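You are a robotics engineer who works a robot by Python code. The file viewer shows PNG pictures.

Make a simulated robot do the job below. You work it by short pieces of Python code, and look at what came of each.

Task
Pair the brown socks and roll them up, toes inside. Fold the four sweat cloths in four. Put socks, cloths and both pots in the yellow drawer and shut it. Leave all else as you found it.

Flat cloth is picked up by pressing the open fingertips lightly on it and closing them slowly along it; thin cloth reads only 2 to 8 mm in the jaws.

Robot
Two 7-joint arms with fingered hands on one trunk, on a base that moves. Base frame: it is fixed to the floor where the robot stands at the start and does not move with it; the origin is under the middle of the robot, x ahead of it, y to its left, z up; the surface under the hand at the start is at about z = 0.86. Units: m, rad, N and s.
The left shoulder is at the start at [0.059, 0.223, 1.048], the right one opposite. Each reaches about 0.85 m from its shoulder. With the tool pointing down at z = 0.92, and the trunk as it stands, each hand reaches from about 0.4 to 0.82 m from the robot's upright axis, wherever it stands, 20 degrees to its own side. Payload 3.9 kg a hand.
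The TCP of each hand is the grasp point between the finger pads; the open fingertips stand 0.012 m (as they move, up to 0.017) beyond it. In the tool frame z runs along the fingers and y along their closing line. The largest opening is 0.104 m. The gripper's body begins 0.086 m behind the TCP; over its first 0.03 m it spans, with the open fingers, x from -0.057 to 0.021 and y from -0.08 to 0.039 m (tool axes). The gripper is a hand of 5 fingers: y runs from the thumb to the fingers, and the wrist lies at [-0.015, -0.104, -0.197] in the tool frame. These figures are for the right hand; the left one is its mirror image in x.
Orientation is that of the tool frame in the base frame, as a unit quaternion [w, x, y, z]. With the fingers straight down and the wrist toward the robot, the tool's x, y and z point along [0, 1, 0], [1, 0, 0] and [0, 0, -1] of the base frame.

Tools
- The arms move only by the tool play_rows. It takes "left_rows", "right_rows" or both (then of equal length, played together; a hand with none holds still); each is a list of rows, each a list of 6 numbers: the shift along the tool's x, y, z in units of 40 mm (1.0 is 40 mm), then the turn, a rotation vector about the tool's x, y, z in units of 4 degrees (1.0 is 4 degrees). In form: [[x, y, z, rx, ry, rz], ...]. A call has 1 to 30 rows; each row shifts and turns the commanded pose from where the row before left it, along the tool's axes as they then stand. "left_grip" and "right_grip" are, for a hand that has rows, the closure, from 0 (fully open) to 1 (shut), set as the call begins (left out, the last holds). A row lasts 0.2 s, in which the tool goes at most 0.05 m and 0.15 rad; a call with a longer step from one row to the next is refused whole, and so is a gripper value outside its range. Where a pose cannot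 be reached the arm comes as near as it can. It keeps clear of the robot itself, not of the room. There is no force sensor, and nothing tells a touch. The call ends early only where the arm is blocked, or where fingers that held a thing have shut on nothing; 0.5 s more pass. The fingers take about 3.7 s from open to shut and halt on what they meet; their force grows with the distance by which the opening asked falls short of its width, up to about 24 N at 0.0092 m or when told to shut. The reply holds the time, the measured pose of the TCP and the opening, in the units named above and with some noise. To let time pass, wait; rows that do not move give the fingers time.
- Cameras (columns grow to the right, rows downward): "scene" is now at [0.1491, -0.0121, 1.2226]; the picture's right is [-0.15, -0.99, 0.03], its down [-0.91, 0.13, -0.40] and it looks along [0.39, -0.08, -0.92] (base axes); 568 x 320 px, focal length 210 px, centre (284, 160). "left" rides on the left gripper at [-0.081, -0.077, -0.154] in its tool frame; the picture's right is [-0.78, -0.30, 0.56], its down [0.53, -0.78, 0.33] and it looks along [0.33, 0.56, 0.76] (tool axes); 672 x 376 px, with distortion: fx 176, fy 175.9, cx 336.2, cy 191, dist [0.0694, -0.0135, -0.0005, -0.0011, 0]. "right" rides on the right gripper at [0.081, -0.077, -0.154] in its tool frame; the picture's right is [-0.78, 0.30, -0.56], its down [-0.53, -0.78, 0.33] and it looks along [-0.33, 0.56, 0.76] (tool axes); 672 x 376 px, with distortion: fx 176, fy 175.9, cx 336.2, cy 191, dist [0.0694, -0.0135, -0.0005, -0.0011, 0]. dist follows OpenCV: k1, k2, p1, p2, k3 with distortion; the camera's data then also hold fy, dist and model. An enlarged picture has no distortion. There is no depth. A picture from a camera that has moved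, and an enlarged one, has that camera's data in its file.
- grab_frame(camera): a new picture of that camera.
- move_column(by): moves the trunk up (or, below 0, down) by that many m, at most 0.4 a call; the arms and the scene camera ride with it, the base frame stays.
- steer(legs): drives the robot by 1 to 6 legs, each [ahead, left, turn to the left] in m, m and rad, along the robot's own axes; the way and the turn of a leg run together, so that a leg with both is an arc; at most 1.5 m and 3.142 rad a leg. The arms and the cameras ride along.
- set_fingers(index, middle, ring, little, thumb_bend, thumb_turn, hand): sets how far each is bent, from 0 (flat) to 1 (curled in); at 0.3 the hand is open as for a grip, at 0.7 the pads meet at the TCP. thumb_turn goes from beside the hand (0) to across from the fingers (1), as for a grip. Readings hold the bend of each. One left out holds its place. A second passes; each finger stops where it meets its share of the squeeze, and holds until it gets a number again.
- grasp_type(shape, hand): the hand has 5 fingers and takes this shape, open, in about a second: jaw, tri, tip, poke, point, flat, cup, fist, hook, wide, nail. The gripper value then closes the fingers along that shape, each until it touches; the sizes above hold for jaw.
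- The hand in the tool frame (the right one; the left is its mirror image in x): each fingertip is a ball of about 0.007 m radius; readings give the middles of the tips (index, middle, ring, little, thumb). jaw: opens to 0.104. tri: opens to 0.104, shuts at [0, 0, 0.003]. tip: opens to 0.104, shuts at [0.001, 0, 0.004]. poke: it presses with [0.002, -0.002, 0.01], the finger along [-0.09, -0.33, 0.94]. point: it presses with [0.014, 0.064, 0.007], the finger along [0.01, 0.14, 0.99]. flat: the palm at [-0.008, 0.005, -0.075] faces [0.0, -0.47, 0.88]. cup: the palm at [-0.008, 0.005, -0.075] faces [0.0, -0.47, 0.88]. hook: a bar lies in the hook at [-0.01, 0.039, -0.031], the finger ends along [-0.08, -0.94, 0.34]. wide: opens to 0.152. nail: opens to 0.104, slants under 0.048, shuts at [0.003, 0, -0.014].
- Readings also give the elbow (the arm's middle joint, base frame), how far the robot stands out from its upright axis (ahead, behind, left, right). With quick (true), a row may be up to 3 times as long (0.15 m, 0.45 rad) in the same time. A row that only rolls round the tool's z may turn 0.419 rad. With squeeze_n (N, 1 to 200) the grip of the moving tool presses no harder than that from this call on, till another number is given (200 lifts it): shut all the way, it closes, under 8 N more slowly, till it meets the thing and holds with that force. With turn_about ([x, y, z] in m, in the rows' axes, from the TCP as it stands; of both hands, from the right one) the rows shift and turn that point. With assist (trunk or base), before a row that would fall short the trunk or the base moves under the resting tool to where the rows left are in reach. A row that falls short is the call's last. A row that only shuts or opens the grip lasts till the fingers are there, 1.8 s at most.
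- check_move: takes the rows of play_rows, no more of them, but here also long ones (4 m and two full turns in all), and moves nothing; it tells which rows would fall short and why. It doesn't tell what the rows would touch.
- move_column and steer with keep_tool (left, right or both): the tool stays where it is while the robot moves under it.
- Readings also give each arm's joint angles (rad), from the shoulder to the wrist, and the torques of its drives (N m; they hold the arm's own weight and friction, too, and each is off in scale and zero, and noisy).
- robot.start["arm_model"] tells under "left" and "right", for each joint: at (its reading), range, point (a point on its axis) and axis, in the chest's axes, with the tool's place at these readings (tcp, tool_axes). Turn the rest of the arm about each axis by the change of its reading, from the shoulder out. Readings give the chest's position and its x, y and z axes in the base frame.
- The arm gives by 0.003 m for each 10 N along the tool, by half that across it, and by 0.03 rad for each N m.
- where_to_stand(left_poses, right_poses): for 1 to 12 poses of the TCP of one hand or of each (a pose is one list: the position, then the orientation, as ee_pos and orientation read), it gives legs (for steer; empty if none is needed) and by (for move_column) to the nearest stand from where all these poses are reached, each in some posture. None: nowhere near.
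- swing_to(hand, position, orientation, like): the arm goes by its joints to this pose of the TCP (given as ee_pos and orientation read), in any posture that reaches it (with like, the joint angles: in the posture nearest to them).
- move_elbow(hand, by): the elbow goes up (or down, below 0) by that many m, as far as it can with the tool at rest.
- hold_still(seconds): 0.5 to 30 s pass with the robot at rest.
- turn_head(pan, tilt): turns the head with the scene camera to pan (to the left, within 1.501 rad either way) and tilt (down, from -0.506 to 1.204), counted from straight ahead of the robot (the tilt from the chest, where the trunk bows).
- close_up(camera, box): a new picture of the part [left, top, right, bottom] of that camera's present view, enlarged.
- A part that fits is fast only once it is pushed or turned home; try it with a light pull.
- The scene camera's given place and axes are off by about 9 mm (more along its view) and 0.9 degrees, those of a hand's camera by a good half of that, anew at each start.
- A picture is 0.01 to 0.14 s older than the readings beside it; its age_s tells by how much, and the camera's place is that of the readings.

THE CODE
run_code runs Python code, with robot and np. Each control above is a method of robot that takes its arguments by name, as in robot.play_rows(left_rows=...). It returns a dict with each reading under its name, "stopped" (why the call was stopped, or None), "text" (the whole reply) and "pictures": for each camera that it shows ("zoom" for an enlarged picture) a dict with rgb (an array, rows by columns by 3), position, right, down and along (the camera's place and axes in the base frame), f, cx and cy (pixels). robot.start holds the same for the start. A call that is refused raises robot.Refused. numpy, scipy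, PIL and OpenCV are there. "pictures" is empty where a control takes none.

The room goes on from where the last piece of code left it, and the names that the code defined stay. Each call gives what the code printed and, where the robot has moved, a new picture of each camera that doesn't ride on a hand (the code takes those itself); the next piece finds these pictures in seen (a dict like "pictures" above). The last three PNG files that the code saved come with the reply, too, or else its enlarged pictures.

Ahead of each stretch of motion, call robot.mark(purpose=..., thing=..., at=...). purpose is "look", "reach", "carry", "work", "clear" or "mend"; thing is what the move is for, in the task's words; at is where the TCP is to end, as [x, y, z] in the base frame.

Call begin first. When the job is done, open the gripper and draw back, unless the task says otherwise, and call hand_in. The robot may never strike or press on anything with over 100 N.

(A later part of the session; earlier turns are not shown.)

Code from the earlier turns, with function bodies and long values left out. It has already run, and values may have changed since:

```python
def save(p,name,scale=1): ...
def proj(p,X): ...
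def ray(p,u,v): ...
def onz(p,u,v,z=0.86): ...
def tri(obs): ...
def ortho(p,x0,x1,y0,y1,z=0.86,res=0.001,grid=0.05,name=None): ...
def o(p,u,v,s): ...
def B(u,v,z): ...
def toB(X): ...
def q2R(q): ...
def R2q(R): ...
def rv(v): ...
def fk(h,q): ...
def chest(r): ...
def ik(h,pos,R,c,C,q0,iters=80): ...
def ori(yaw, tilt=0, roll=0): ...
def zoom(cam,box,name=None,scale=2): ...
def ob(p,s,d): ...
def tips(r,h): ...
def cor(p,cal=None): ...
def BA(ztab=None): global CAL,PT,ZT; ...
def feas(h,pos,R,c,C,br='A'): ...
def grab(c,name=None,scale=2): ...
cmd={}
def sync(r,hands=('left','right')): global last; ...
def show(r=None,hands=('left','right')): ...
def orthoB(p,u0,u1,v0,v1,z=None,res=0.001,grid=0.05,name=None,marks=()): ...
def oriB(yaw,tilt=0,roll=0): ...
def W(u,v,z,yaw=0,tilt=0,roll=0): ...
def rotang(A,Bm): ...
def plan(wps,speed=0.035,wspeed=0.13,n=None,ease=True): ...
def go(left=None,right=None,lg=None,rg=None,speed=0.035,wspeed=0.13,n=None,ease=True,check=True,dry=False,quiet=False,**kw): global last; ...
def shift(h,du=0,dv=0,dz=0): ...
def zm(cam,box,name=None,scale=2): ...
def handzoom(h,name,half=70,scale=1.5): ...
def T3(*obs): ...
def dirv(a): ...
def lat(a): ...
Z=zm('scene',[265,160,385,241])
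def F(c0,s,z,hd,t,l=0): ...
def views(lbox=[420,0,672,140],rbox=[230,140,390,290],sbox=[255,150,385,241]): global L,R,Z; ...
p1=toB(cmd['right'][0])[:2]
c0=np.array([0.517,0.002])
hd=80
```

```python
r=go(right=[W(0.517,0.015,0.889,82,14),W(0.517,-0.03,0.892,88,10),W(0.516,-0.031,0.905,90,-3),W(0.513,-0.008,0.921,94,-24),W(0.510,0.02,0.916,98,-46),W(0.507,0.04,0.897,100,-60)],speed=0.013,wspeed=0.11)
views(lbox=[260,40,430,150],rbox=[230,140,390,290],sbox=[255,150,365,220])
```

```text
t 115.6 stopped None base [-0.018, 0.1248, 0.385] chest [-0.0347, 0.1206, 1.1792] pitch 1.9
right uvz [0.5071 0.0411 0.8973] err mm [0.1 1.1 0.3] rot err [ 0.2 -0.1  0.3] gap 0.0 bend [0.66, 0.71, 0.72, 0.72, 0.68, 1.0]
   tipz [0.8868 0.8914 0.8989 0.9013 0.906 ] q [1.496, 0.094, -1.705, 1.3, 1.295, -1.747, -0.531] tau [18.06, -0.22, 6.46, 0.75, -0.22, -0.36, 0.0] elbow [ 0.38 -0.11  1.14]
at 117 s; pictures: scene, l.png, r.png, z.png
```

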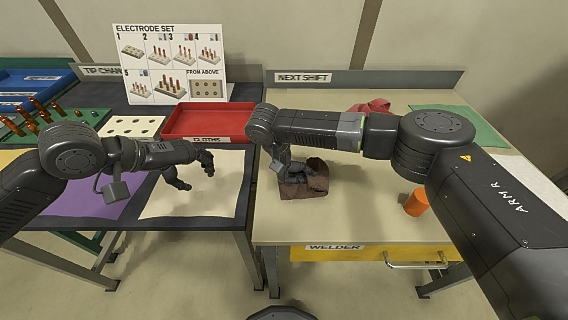

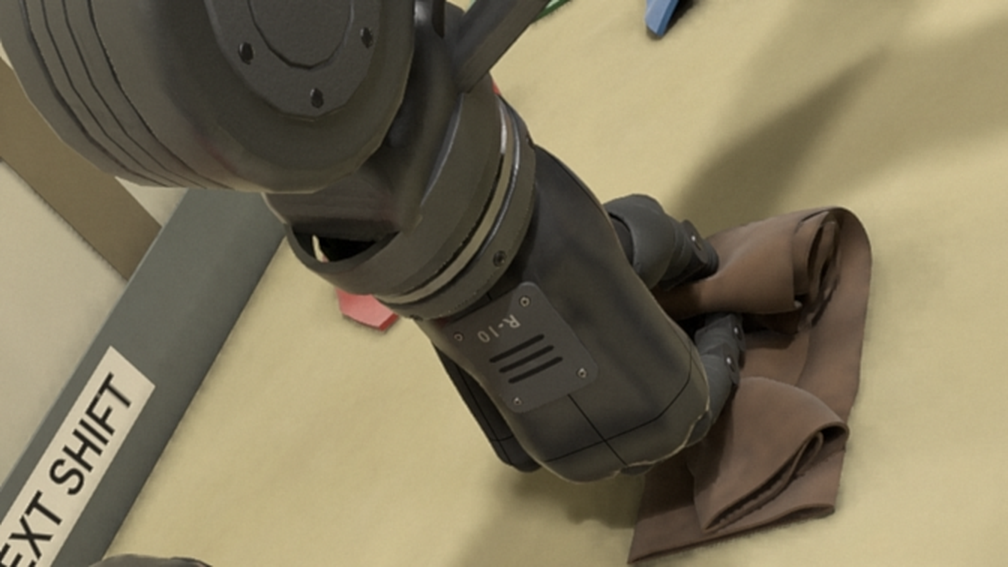

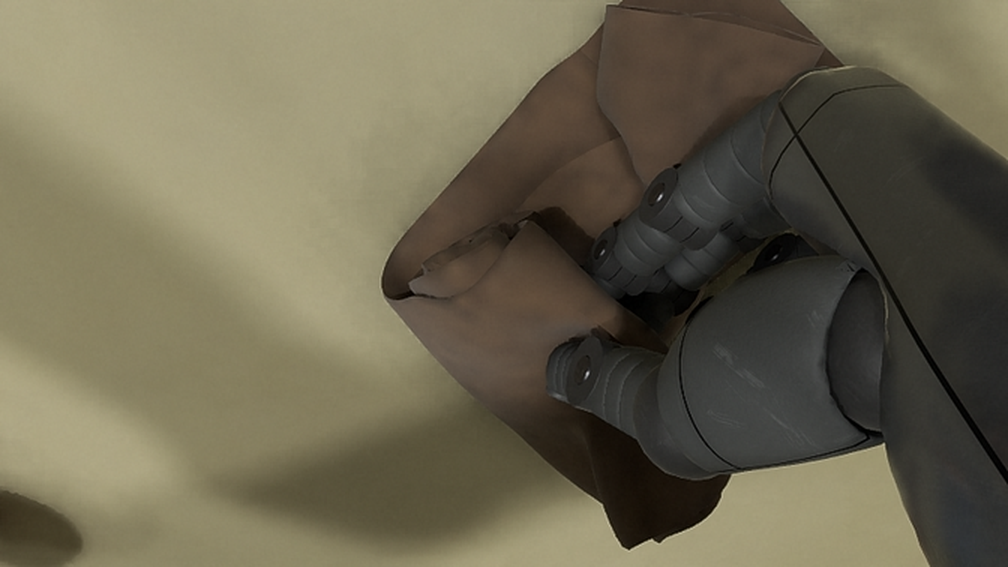

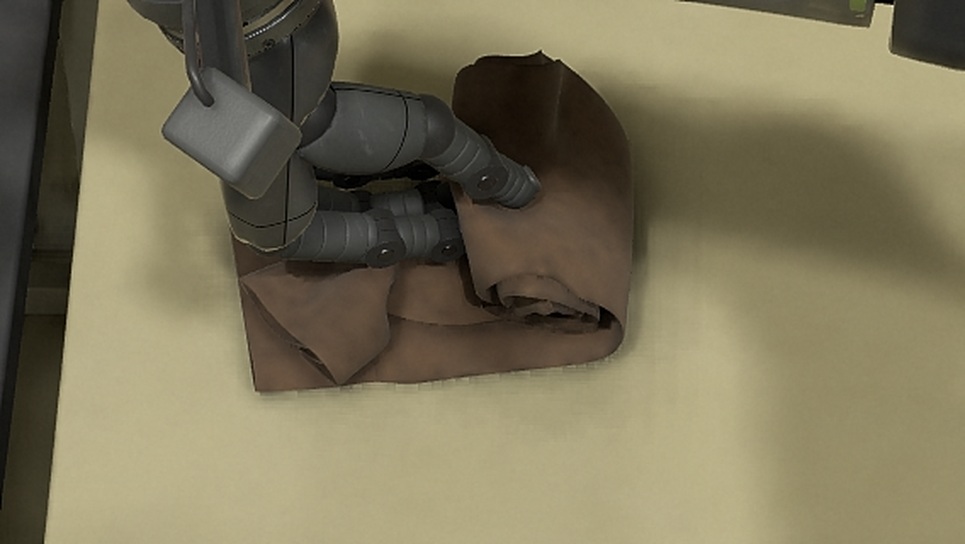

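```python
r=go(right=W(0.496,0.041,0.897,100,-60),n=3,quiet=True)
p1=toB(cmd['right'][0])[:2]; hd=100
r=go(right=[F(p1,0.005,0.903,hd,-55),F(p1,0.024,0.917,hd,-43)],rg=0.58,n=7,quiet=True)
r=go(right=[F(p1,0.012,0.948,hd-2,-14),F(p1,-0.015,0.948,hd-4,12)],rg=0.45,speed=0.02)
views(lbox=[260,50,420,160],rbox=[220,130,400,300],sbox=[255,150,365,220])
a=orthoB(Z,0.42,0.62,-0.1,0.2,z=0.872,res=0.0003,grid=0.02,name='z.png')
```

```text
t 124.7 stopped None base [-0.018, 0.1248, 0.385] chest [-0.0344, 0.1194, 1.1787] pitch 2.0
right uvz [0.4977 0.0263 0.9484] err mm [0.2 0.2 0.4] rot err [0.4 0.1 0.1] gap 0.0557 bend [0.48, 0.48, 0.48, 0.48, 0.5, 1.0]
   tipz [0.9524 0.951  0.9559 0.9683 0.9377] q [1.164, 0.698, -1.077, 1.545, 1.927, -1.251, -1.0] tau [16.18, 2.15, 6.95, 2.62, 0.58, 0.4, 0.01] elbow [ 0.29 -0.3   1.07]
at 125 s; pictures: scene, l.png, r.png, z.png
```

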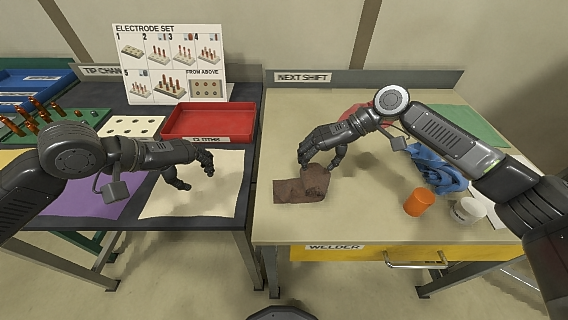

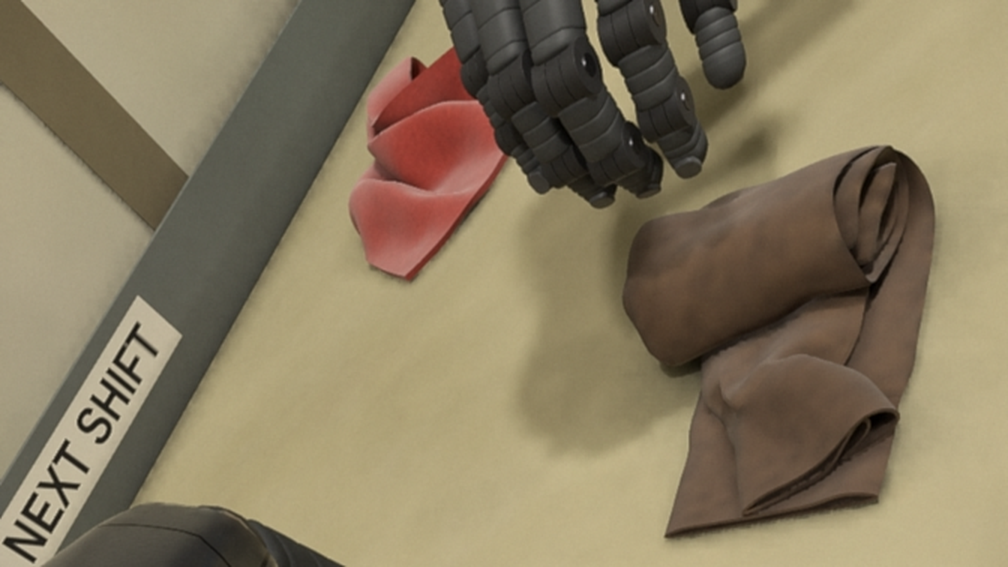

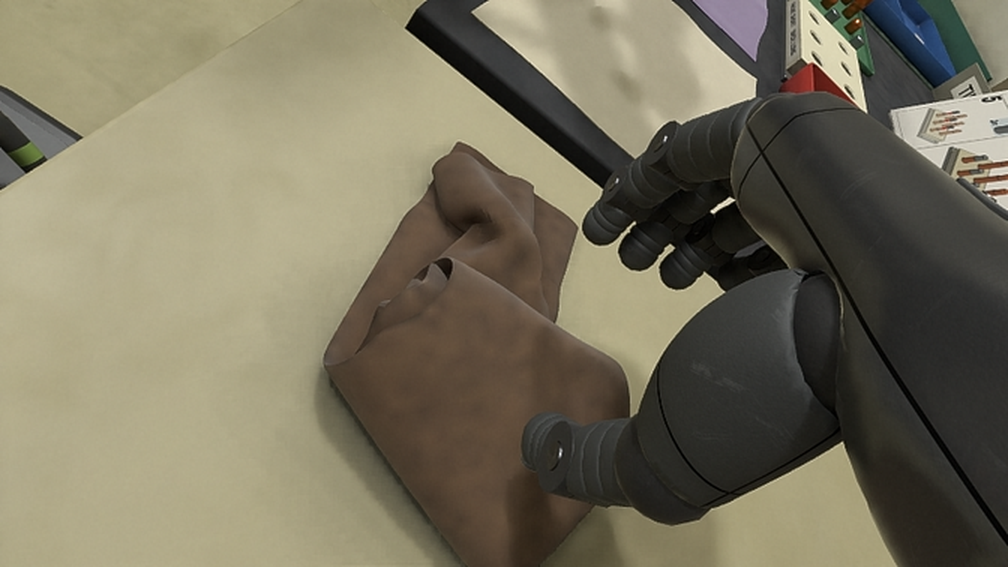

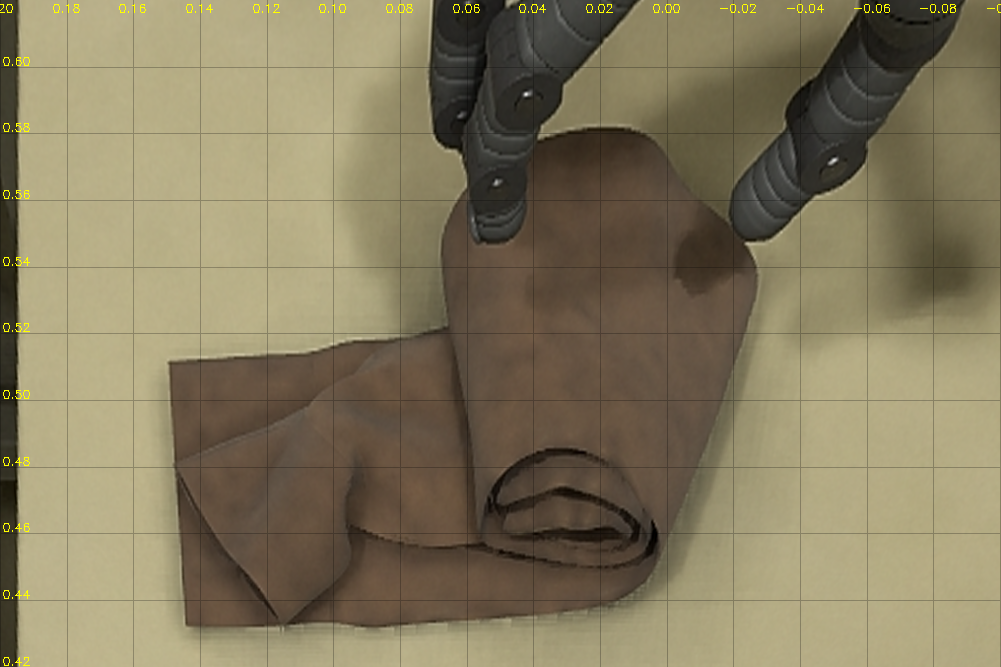

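```python
c0=np.array([0.495,-0.012]); hd=85
robot.mark(purpose="work", thing="roll up the brown socks", at=B(0.470,0.108,0.897).tolist())
lw=shift('left',dv=0.08,dz=0.02); lw0=shift('left',dv=0.04,dz=0.01)
r=go(left=[lw0,lw],right=[F(c0,0.018,0.918,hd,16,0.003),F(c0,0.020,0.8805,hd,18,0.003)],rg=0.5,speed=0.012)
r=go(right=F(c0,0.028,0.8785,hd,16,0.003),rg=1.0,n=9,ease=False)
views(lbox=[270,30,420,130],rbox=[230,140,390,290],sbox=[255,150,365,220])
```

```text
t 127.5 stopped None base [-0.018, 0.1248, 0.385] chest [-0.0351, 0.1191, 1.1783] pitch 1.9
left uvz [0.44   0.3994 0.99  ] err mm [ 0.9  0.4 -0.9] rot err [ 0. -0. -0.] gap 0.0415 bend [0.54, 0.54, 0.54, 0.54, 0.54, 1.0]
   tipz [0.9911 0.9912 0.9952 1.0074 0.982 ] q [0.394, 1.295, -0.232, 2.089, 1.653, -1.026, -0.328] tau [7.93, 11.34, 5.01, 2.1, -0.01, 0.97, 0.0] elbow [0.11 0.66 1.1 ]
right uvz [0.4934 0.0086 0.8825] err mm [-0.3  0.4  2. ] rot err [ 0.1 -0.   0.1] gap 0.0524 bend [0.49, 0.5, 0.5, 0.5, 0.5, 1.0]
   tipz [0.8885 0.8886 0.8933 0.9046 0.8692] q [0.955, 0.808, -1.058, 1.604, 1.929, -0.988, -1.052] tau [13.05, 3.21, 6.03, 2.44, 0.44, 0.35, -0.04] elbow [ 0.25 -0.33  1.04]
t 129.7 stopped None base [-0.018, 0.1248, 0.385] chest [-0.0356, 0.1196, 1.1783] pitch 1.9
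right uvz [0.495  0.018  0.8833] err mm [0.5 1.8 4.8] rot err [-0.4 -0.2  0.1] gap 0.0079 bend [0.66, 0.68, 0.7, 0.71, 0.64, 1.0]
   tipz [0.8817 0.8826 0.8839 0.896  0.8763] q [0.979, 0.785, -1.077, 1.609, 1.885, -0.986, -1.002] tau [11.67, 4.09, 4.43, 1.28, -0.31, -0.27, -0.08] elbow [ 0.25 -0.32  1.04]
at 131 s; pictures: scene, l.png, r.png, z.png
```

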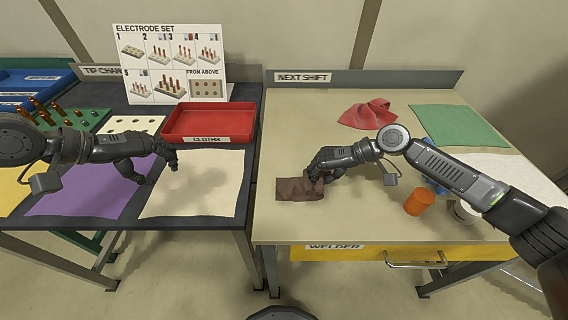

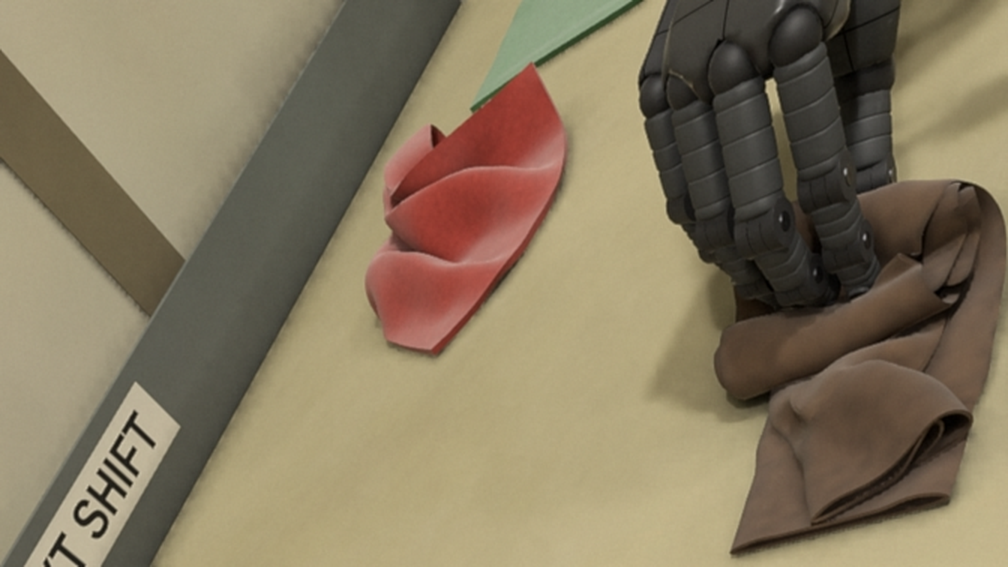

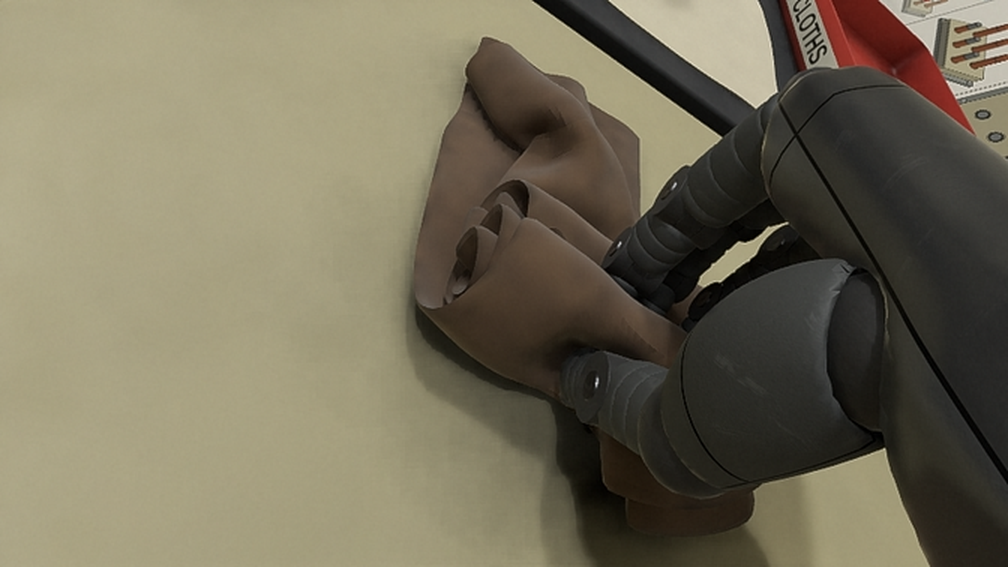

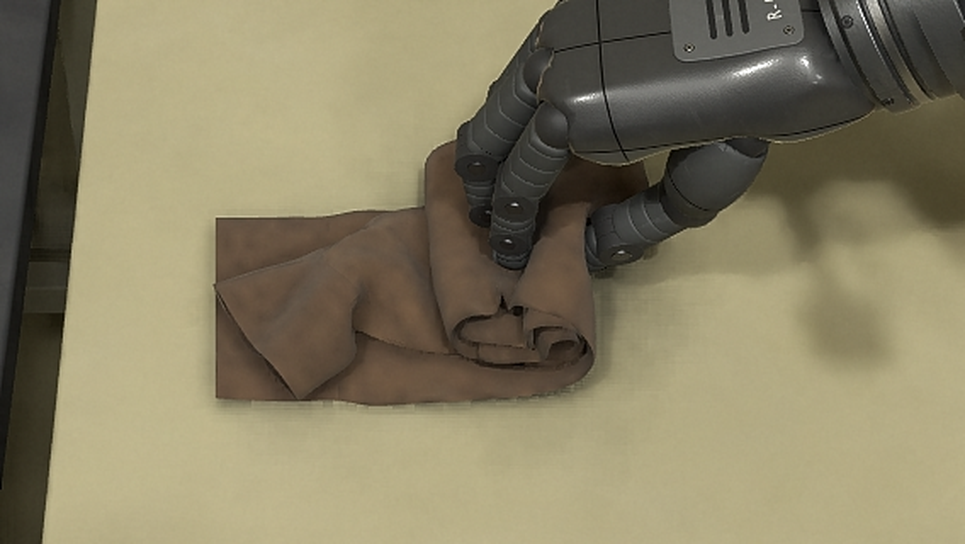

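```python
r=go(right=[W(0.493,0.022,0.902,86,0),W(0.487,0.048,0.923,88,-24),W(0.480,0.08,0.920,91,-46),W(0.476,0.104,0.899,92,-62)],speed=0.013,wspeed=0.11)
views(lbox=[250,30,420,140],rbox=[230,140,390,290],sbox=[245,150,355,220])
```

```text
t 134.7 stopped None base [-0.018, 0.1248, 0.385] chest [-0.0353, 0.1213, 1.1797] pitch 1.9
right uvz [0.4764 0.105  0.8994] err mm [0.4 1.  0.4] rot err [0.  0.1 0. ] gap 0.0 bend [0.66, 0.7, 0.72, 0.72, 0.67, 1.0]
   tipz [0.8905 0.8917 0.9    0.9032 0.9107] q [1.473, -0.105, -1.695, 1.131, 1.344, -1.822, -0.368] tau [16.9, -1.29, 5.86, 0.46, -0.2, -0.41, -0.09] elbow [ 0.37 -0.05  1.13]
at 135 s; pictures: scene, l.png, r.png, z.png
```

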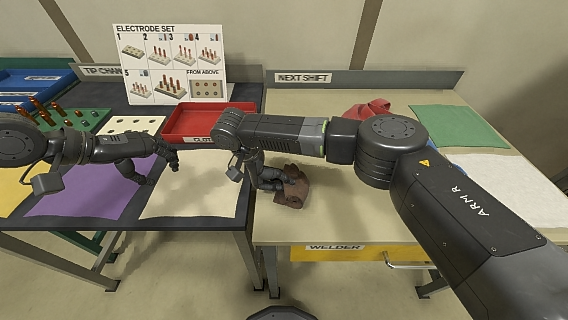

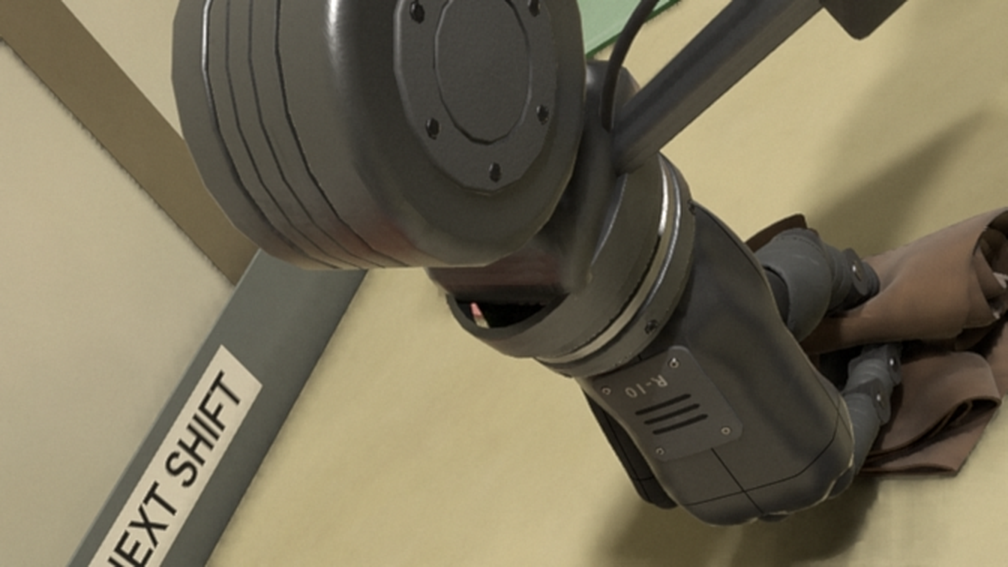

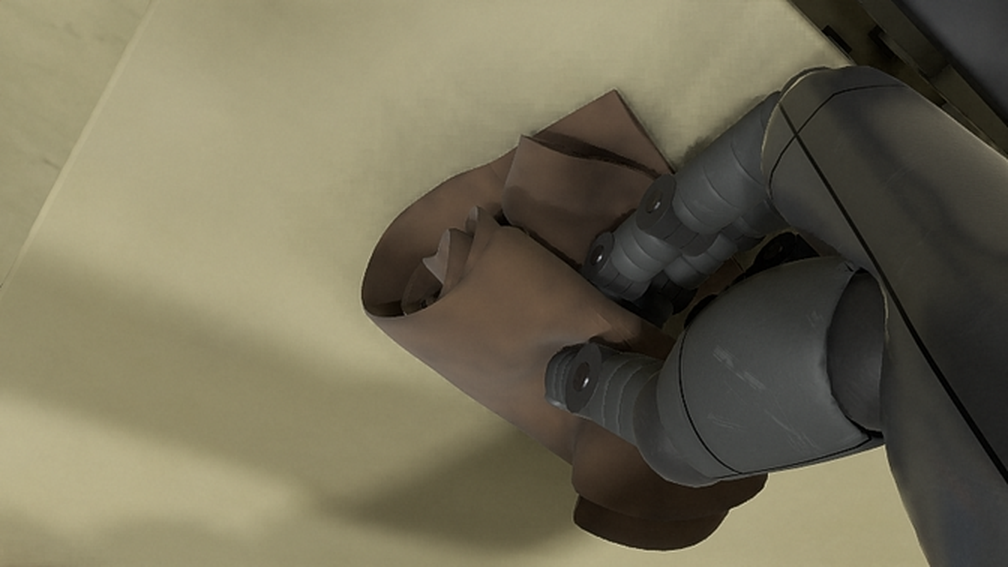

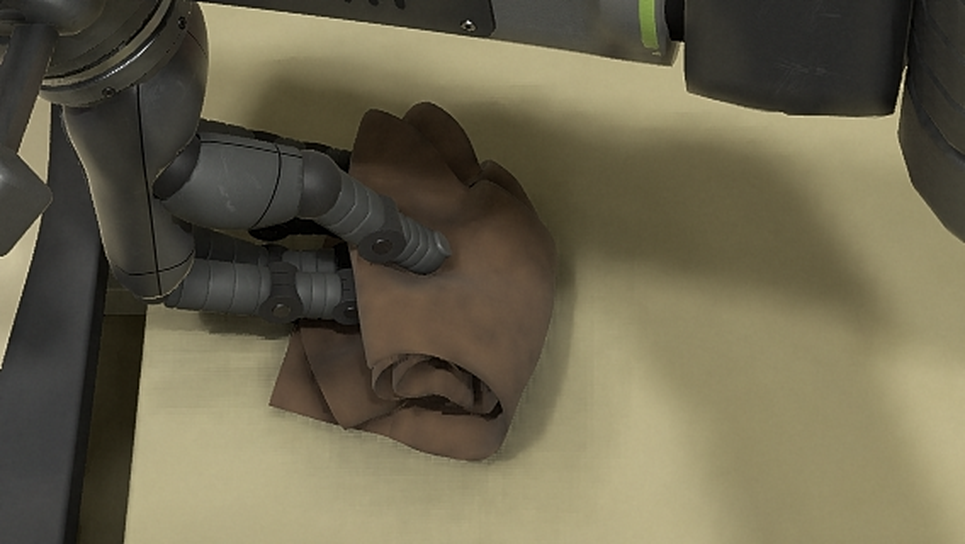

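```python
p1=toB(cmd['right'][0])[:2]; hd=92
r=go(right=[F(p1,0.006,0.904,hd,-57),F(p1,0.026,0.918,hd,-45)],rg=0.58,n=7,quiet=True)
r=go(right=[F(p1,0.016,0.952,hd-2,-14),F(p1,-0.005,0.955,hd-4,12)],rg=0.25,speed=0.02)
views(lbox=[290,50,450,160],rbox=[220,130,400,300],sbox=[245,150,355,220])
a=orthoB(Z,0.39,0.59,-0.05,0.22,z=0.872,res=0.0003,grid=0.02,name='z.png')
```

```text
t 139.4 stopped None base [-0.018, 0.1248, 0.385] chest [-0.0348, 0.1199, 1.1783] pitch 2.0
right uvz [0.4762 0.1009 0.9553] err mm [0.4 1.9 0.3] rot err [ 0.3 -0.2  0. ] gap 0.0789 bend [0.4, 0.4, 0.4, 0.43, 0.4, 0.99]
   tipz [0.9605 0.9613 0.9653 0.9782 0.9429] q [1.141, 0.614, -1.084, 1.726, 1.688, -1.094, -0.627] tau [15.91, 1.04, 7.06, 2.85, 0.41, 0.61, 0.0] elbow [ 0.3  -0.28  1.06]
at 139 s; pictures: scene, l.png, r.png, z.png
```

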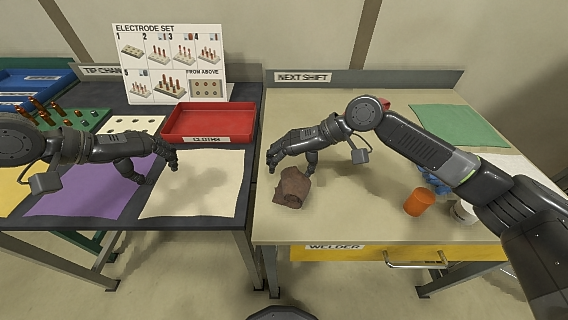

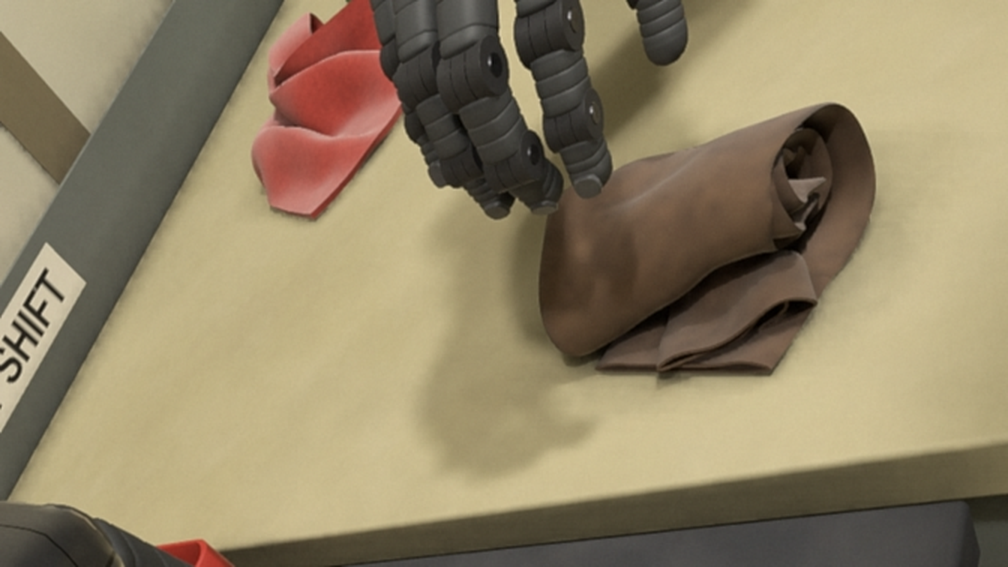

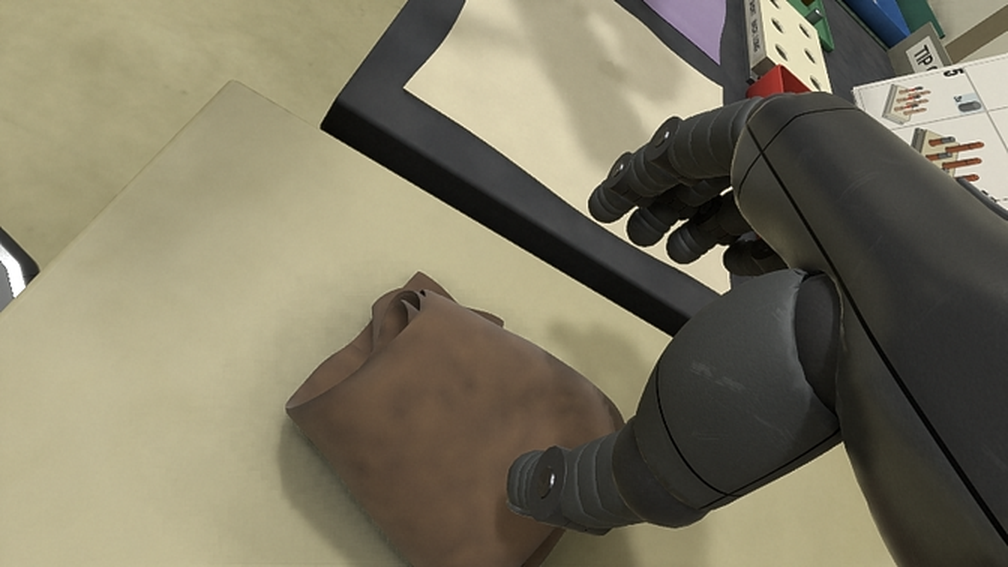

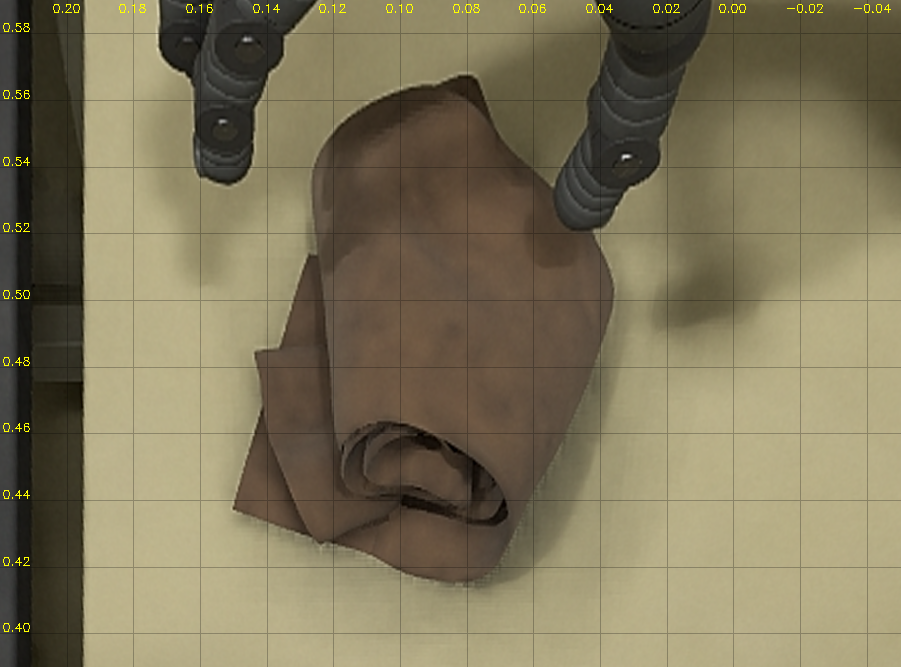

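```python
c0=np.array([0.468,0.048]); hd=82
robot.mark(purpose="work", thing="roll up the brown socks", at=B(0.41,0.128,0.894).tolist())
r=go(right=[F(c0,0.036,0.925,hd,22),F(c0,0.035,0.8935,hd,25)],rg=0.1,speed=0.012,quiet=True)
r=go(right=F(c0,0.037,0.886,hd,22),rg=0.66,n=10,ease=False)
views(lbox=[290,50,450,160],rbox=[230,140,390,290],sbox=[245,150,355,220])
```

```text
t 143.9 stopped None base [-0.018, 0.1248, 0.385] chest [-0.0351, 0.1196, 1.1786] pitch 1.9
right uvz [0.4729 0.086  0.8865] err mm [-0.2  1.3  0.5] rot err [ 0.2 -0.2 -0.2] gap 0.0248 bend [0.61, 0.62, 0.66, 0.66, 0.6, 1.0]
   tipz [0.8899 0.8893 0.8912 0.9031 0.8754] q [0.881, 0.707, -1.033, 1.735, 1.73, -0.846, -0.826] tau [12.93, 3.1, 6.78, 3.25, 0.47, 0.54, -0.1] elbow [ 0.25 -0.3   1.01]
at 145 s; pictures: scene, l.png, r.png, z.png
```

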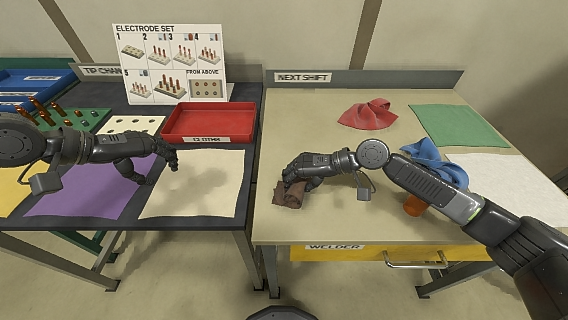

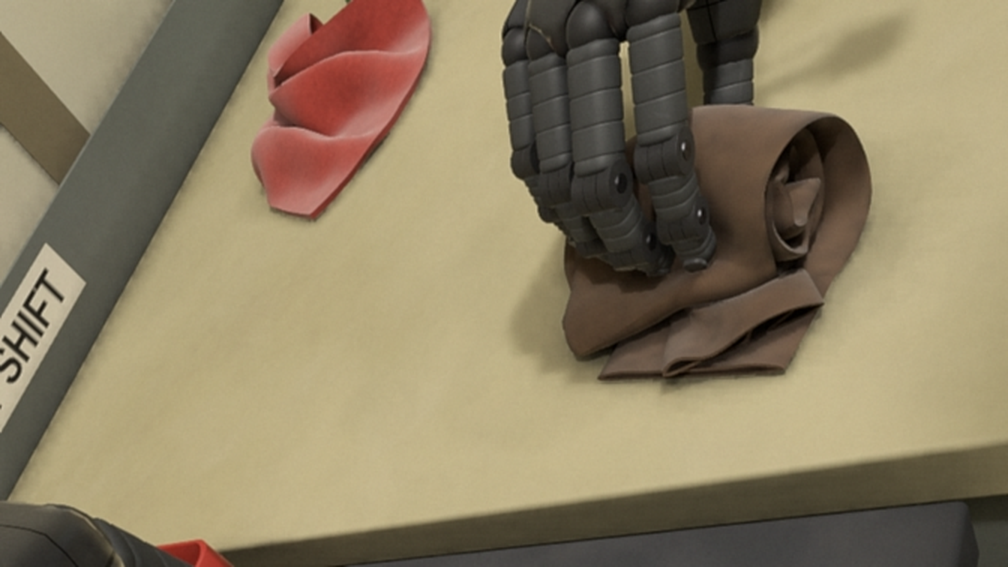

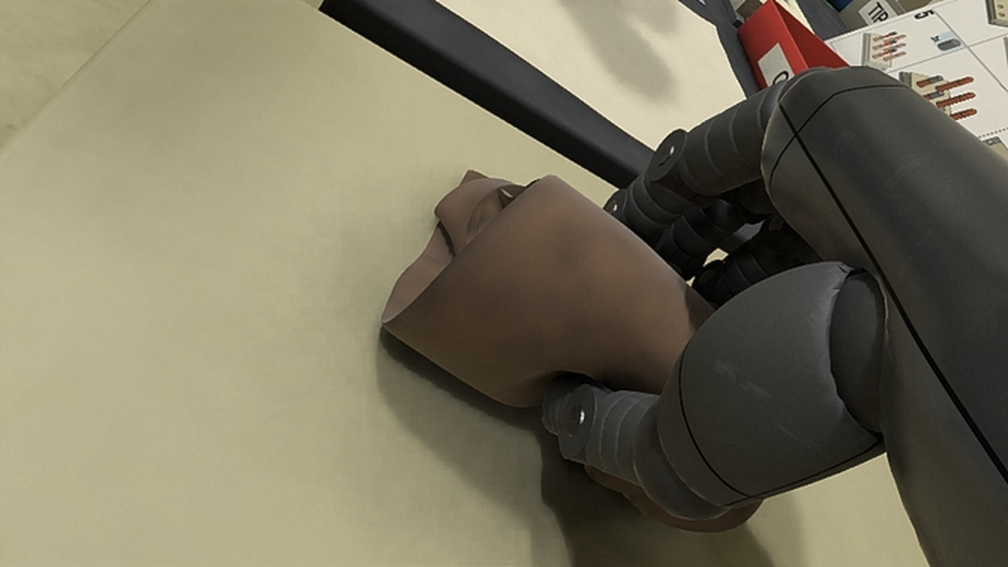

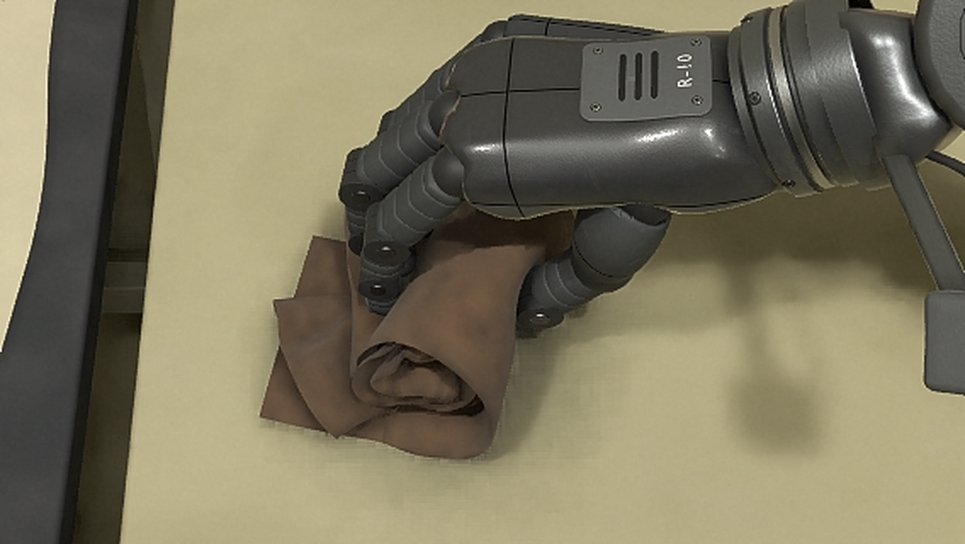

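```python
r=go(right=[W(0.45,0.083,0.889,82,19),W(0.423,0.086,0.893,82,8),W(0.420,0.108,0.903,82,-18),W(0.422,0.138,0.898,82,-52)],speed=0.013,wspeed=0.11)
views(lbox=[290,50,450,160],rbox=[230,140,390,290],sbox=[240,155,350,225])
```

```text
t 148.5 stopped None base [-0.018, 0.1248, 0.385] chest [-0.0352, 0.1214, 1.178] pitch 1.9
right uvz [0.4218 0.1393 0.8983] err mm [-0.2  1.3  0.3] rot err [ 0.  -0.2  0.3] gap 0.0217 bend [0.61, 0.63, 0.67, 0.67, 0.6, 1.0]
   tipz [0.8812 0.8838 0.8887 0.8955 0.914 ] q [1.41, -0.044, -1.557, 1.344, 1.354, -1.81, -0.051] tau [16.21, -1.44, 6.44, 0.96, -0.12, -0.22, -0.07] elbow [ 0.37 -0.07  1.11]
at 149 s; pictures: scene, l.png, r.png, z.png
```

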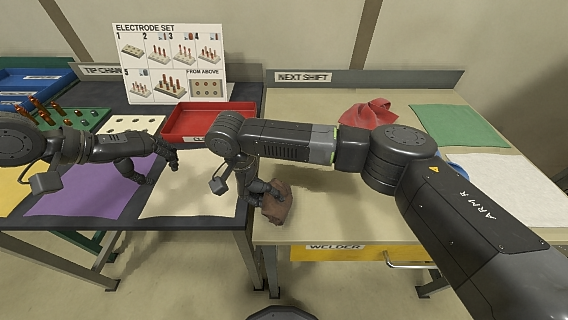

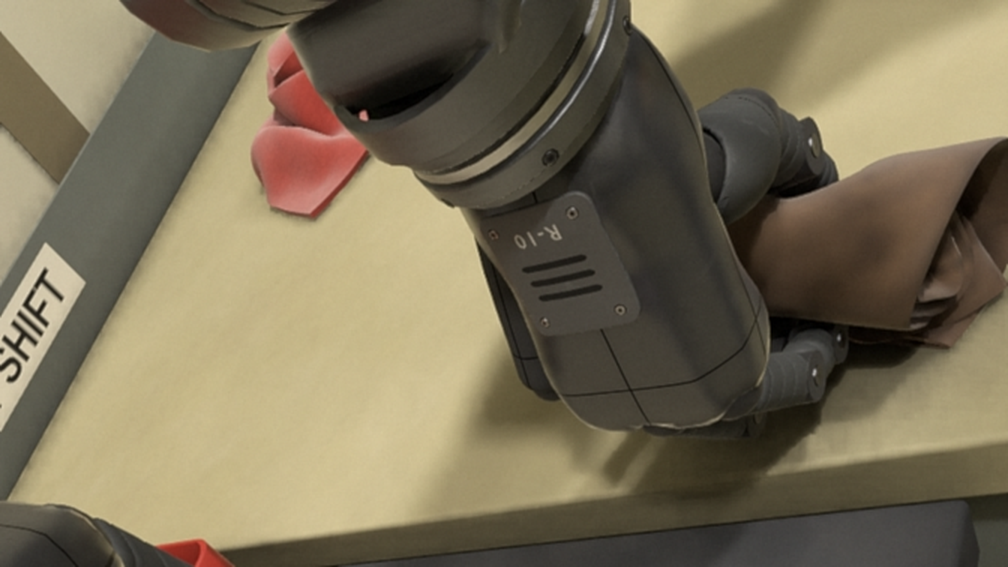

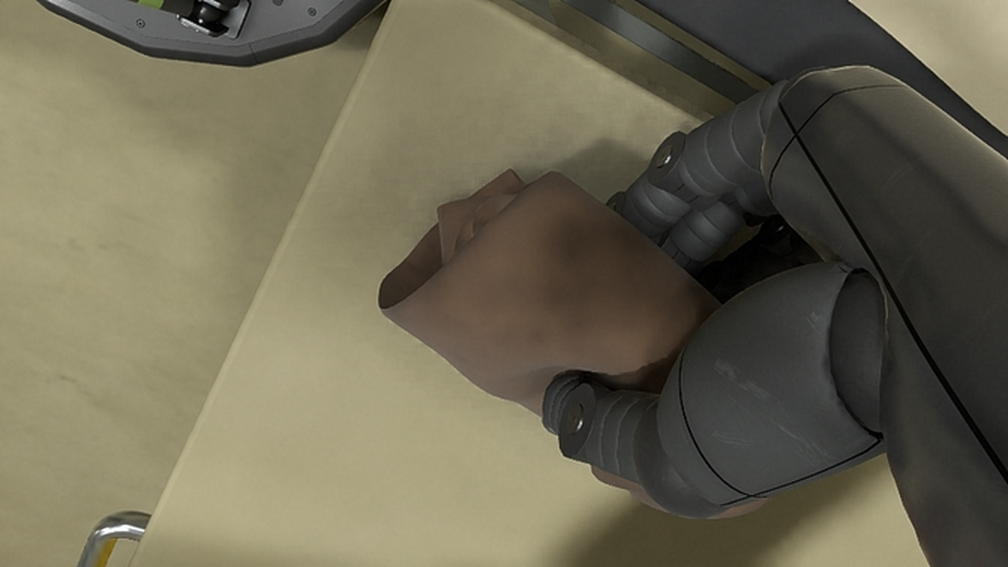

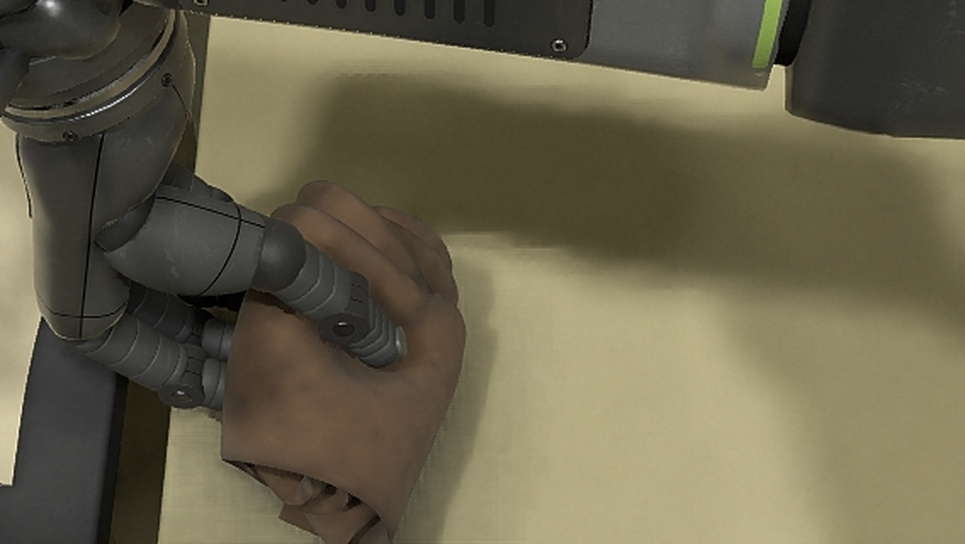

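```python
r=go(right=W(0.424,0.116,0.897,82,-52),n=3,quiet=True)
robot.mark(purpose="clear", thing="roll of brown socks", at=B(0.45,0.08,1.0).tolist())
p1=toB(cmd['right'][0])[:2]; hd=82
r=go(right=[F(p1,0.006,0.905,hd,-46),F(p1,0.02,0.92,hd,-33)],rg=0.25,n=8,quiet=True)
r=go(right=[F(p1,0.018,0.96,hd-8,-15),W(0.47,0.06,1.0,55,0)],speed=0.025)
views(lbox=[330,60,490,170],rbox=[150,130,400,340],sbox=[240,155,350,225])
```

```text
t 157.2 stopped None base [-0.018, 0.1248, 0.385] chest [-0.0351, 0.1197, 1.1794] pitch 1.9
right uvz [0.4694 0.0615 1.0002] err mm [-0.6  1.5  0.2] rot err [ 0.1 -0.4 -0.2] gap 0.0775 bend [0.4, 0.4, 0.4, 0.42, 0.4, 0.99]
   tipz [0.9966 0.9965 1.0002 1.0145 0.9973] q [1.335, 0.705, -1.171, 1.993, 1.297, -1.23, 0.265] tau [15.34, 0.29, 7.13, 0.82, -0.13, 0.62, -0.06] elbow [ 0.3  -0.3   1.12]
at 157 s; pictures: scene, l.png, r.png, z.png
```

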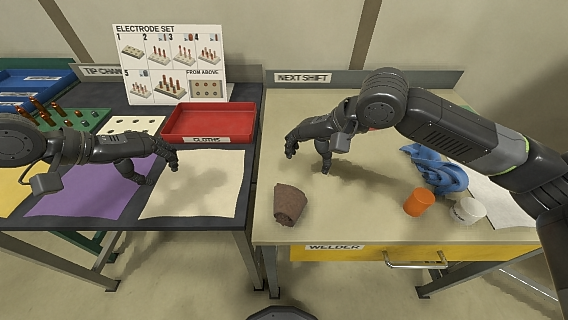

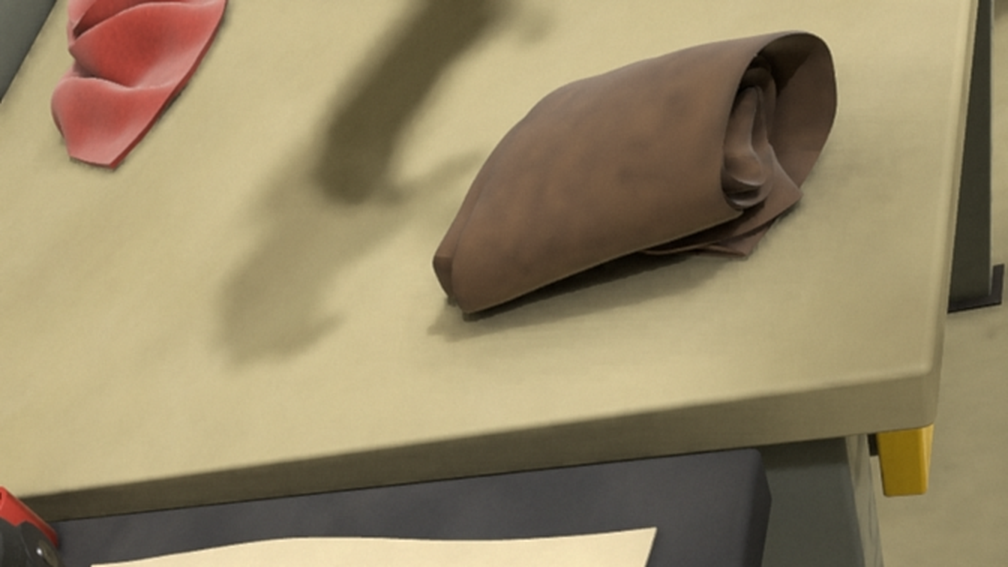

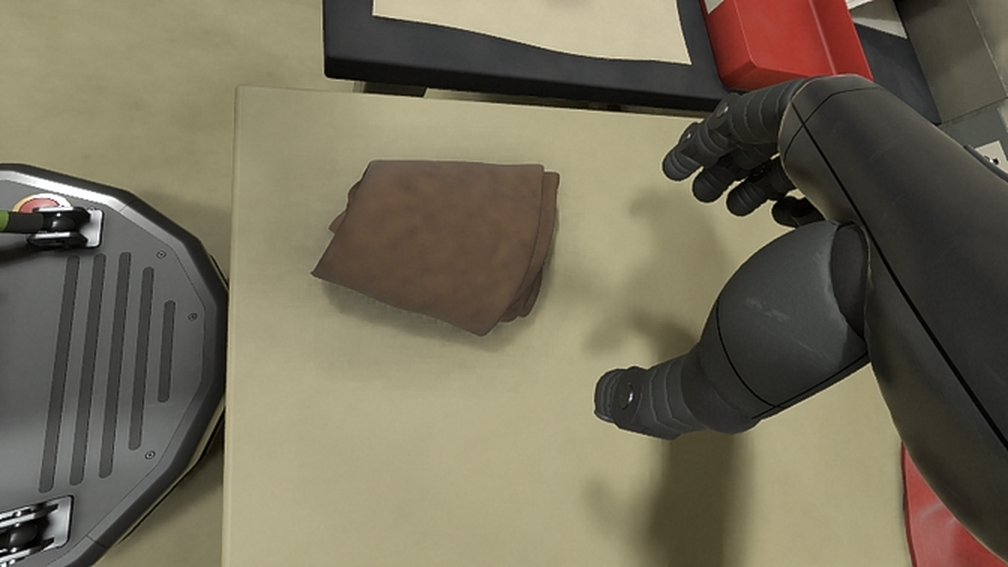

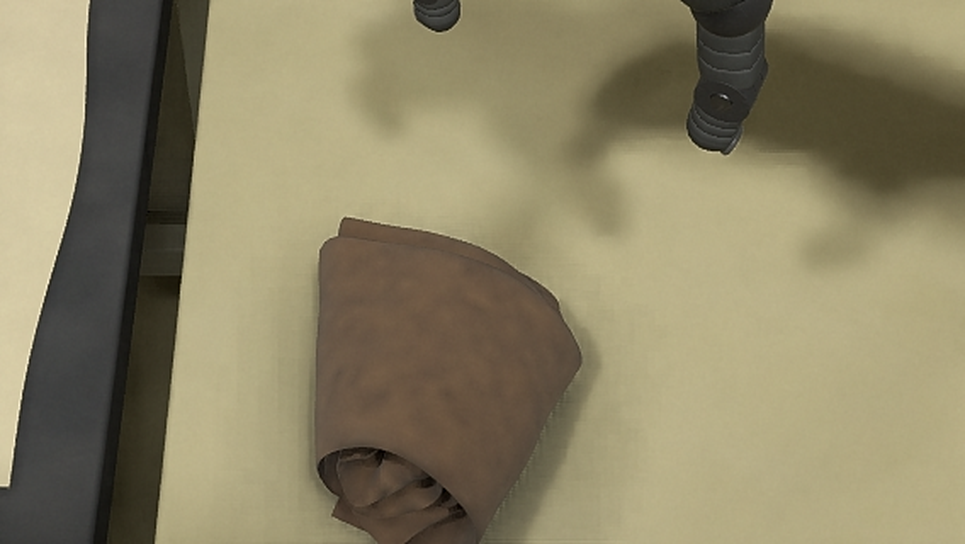

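```python
L=grab('left','l.png',2);R=grab('right','r.png',2)
print(toB(L['position']),toB(R['position']))
```

```text
[0.31179776 0.42553473 1.1281    ] [0.35832861 0.04569628 1.1538    ]
at 157 s; pictures: l.png, r.png
```

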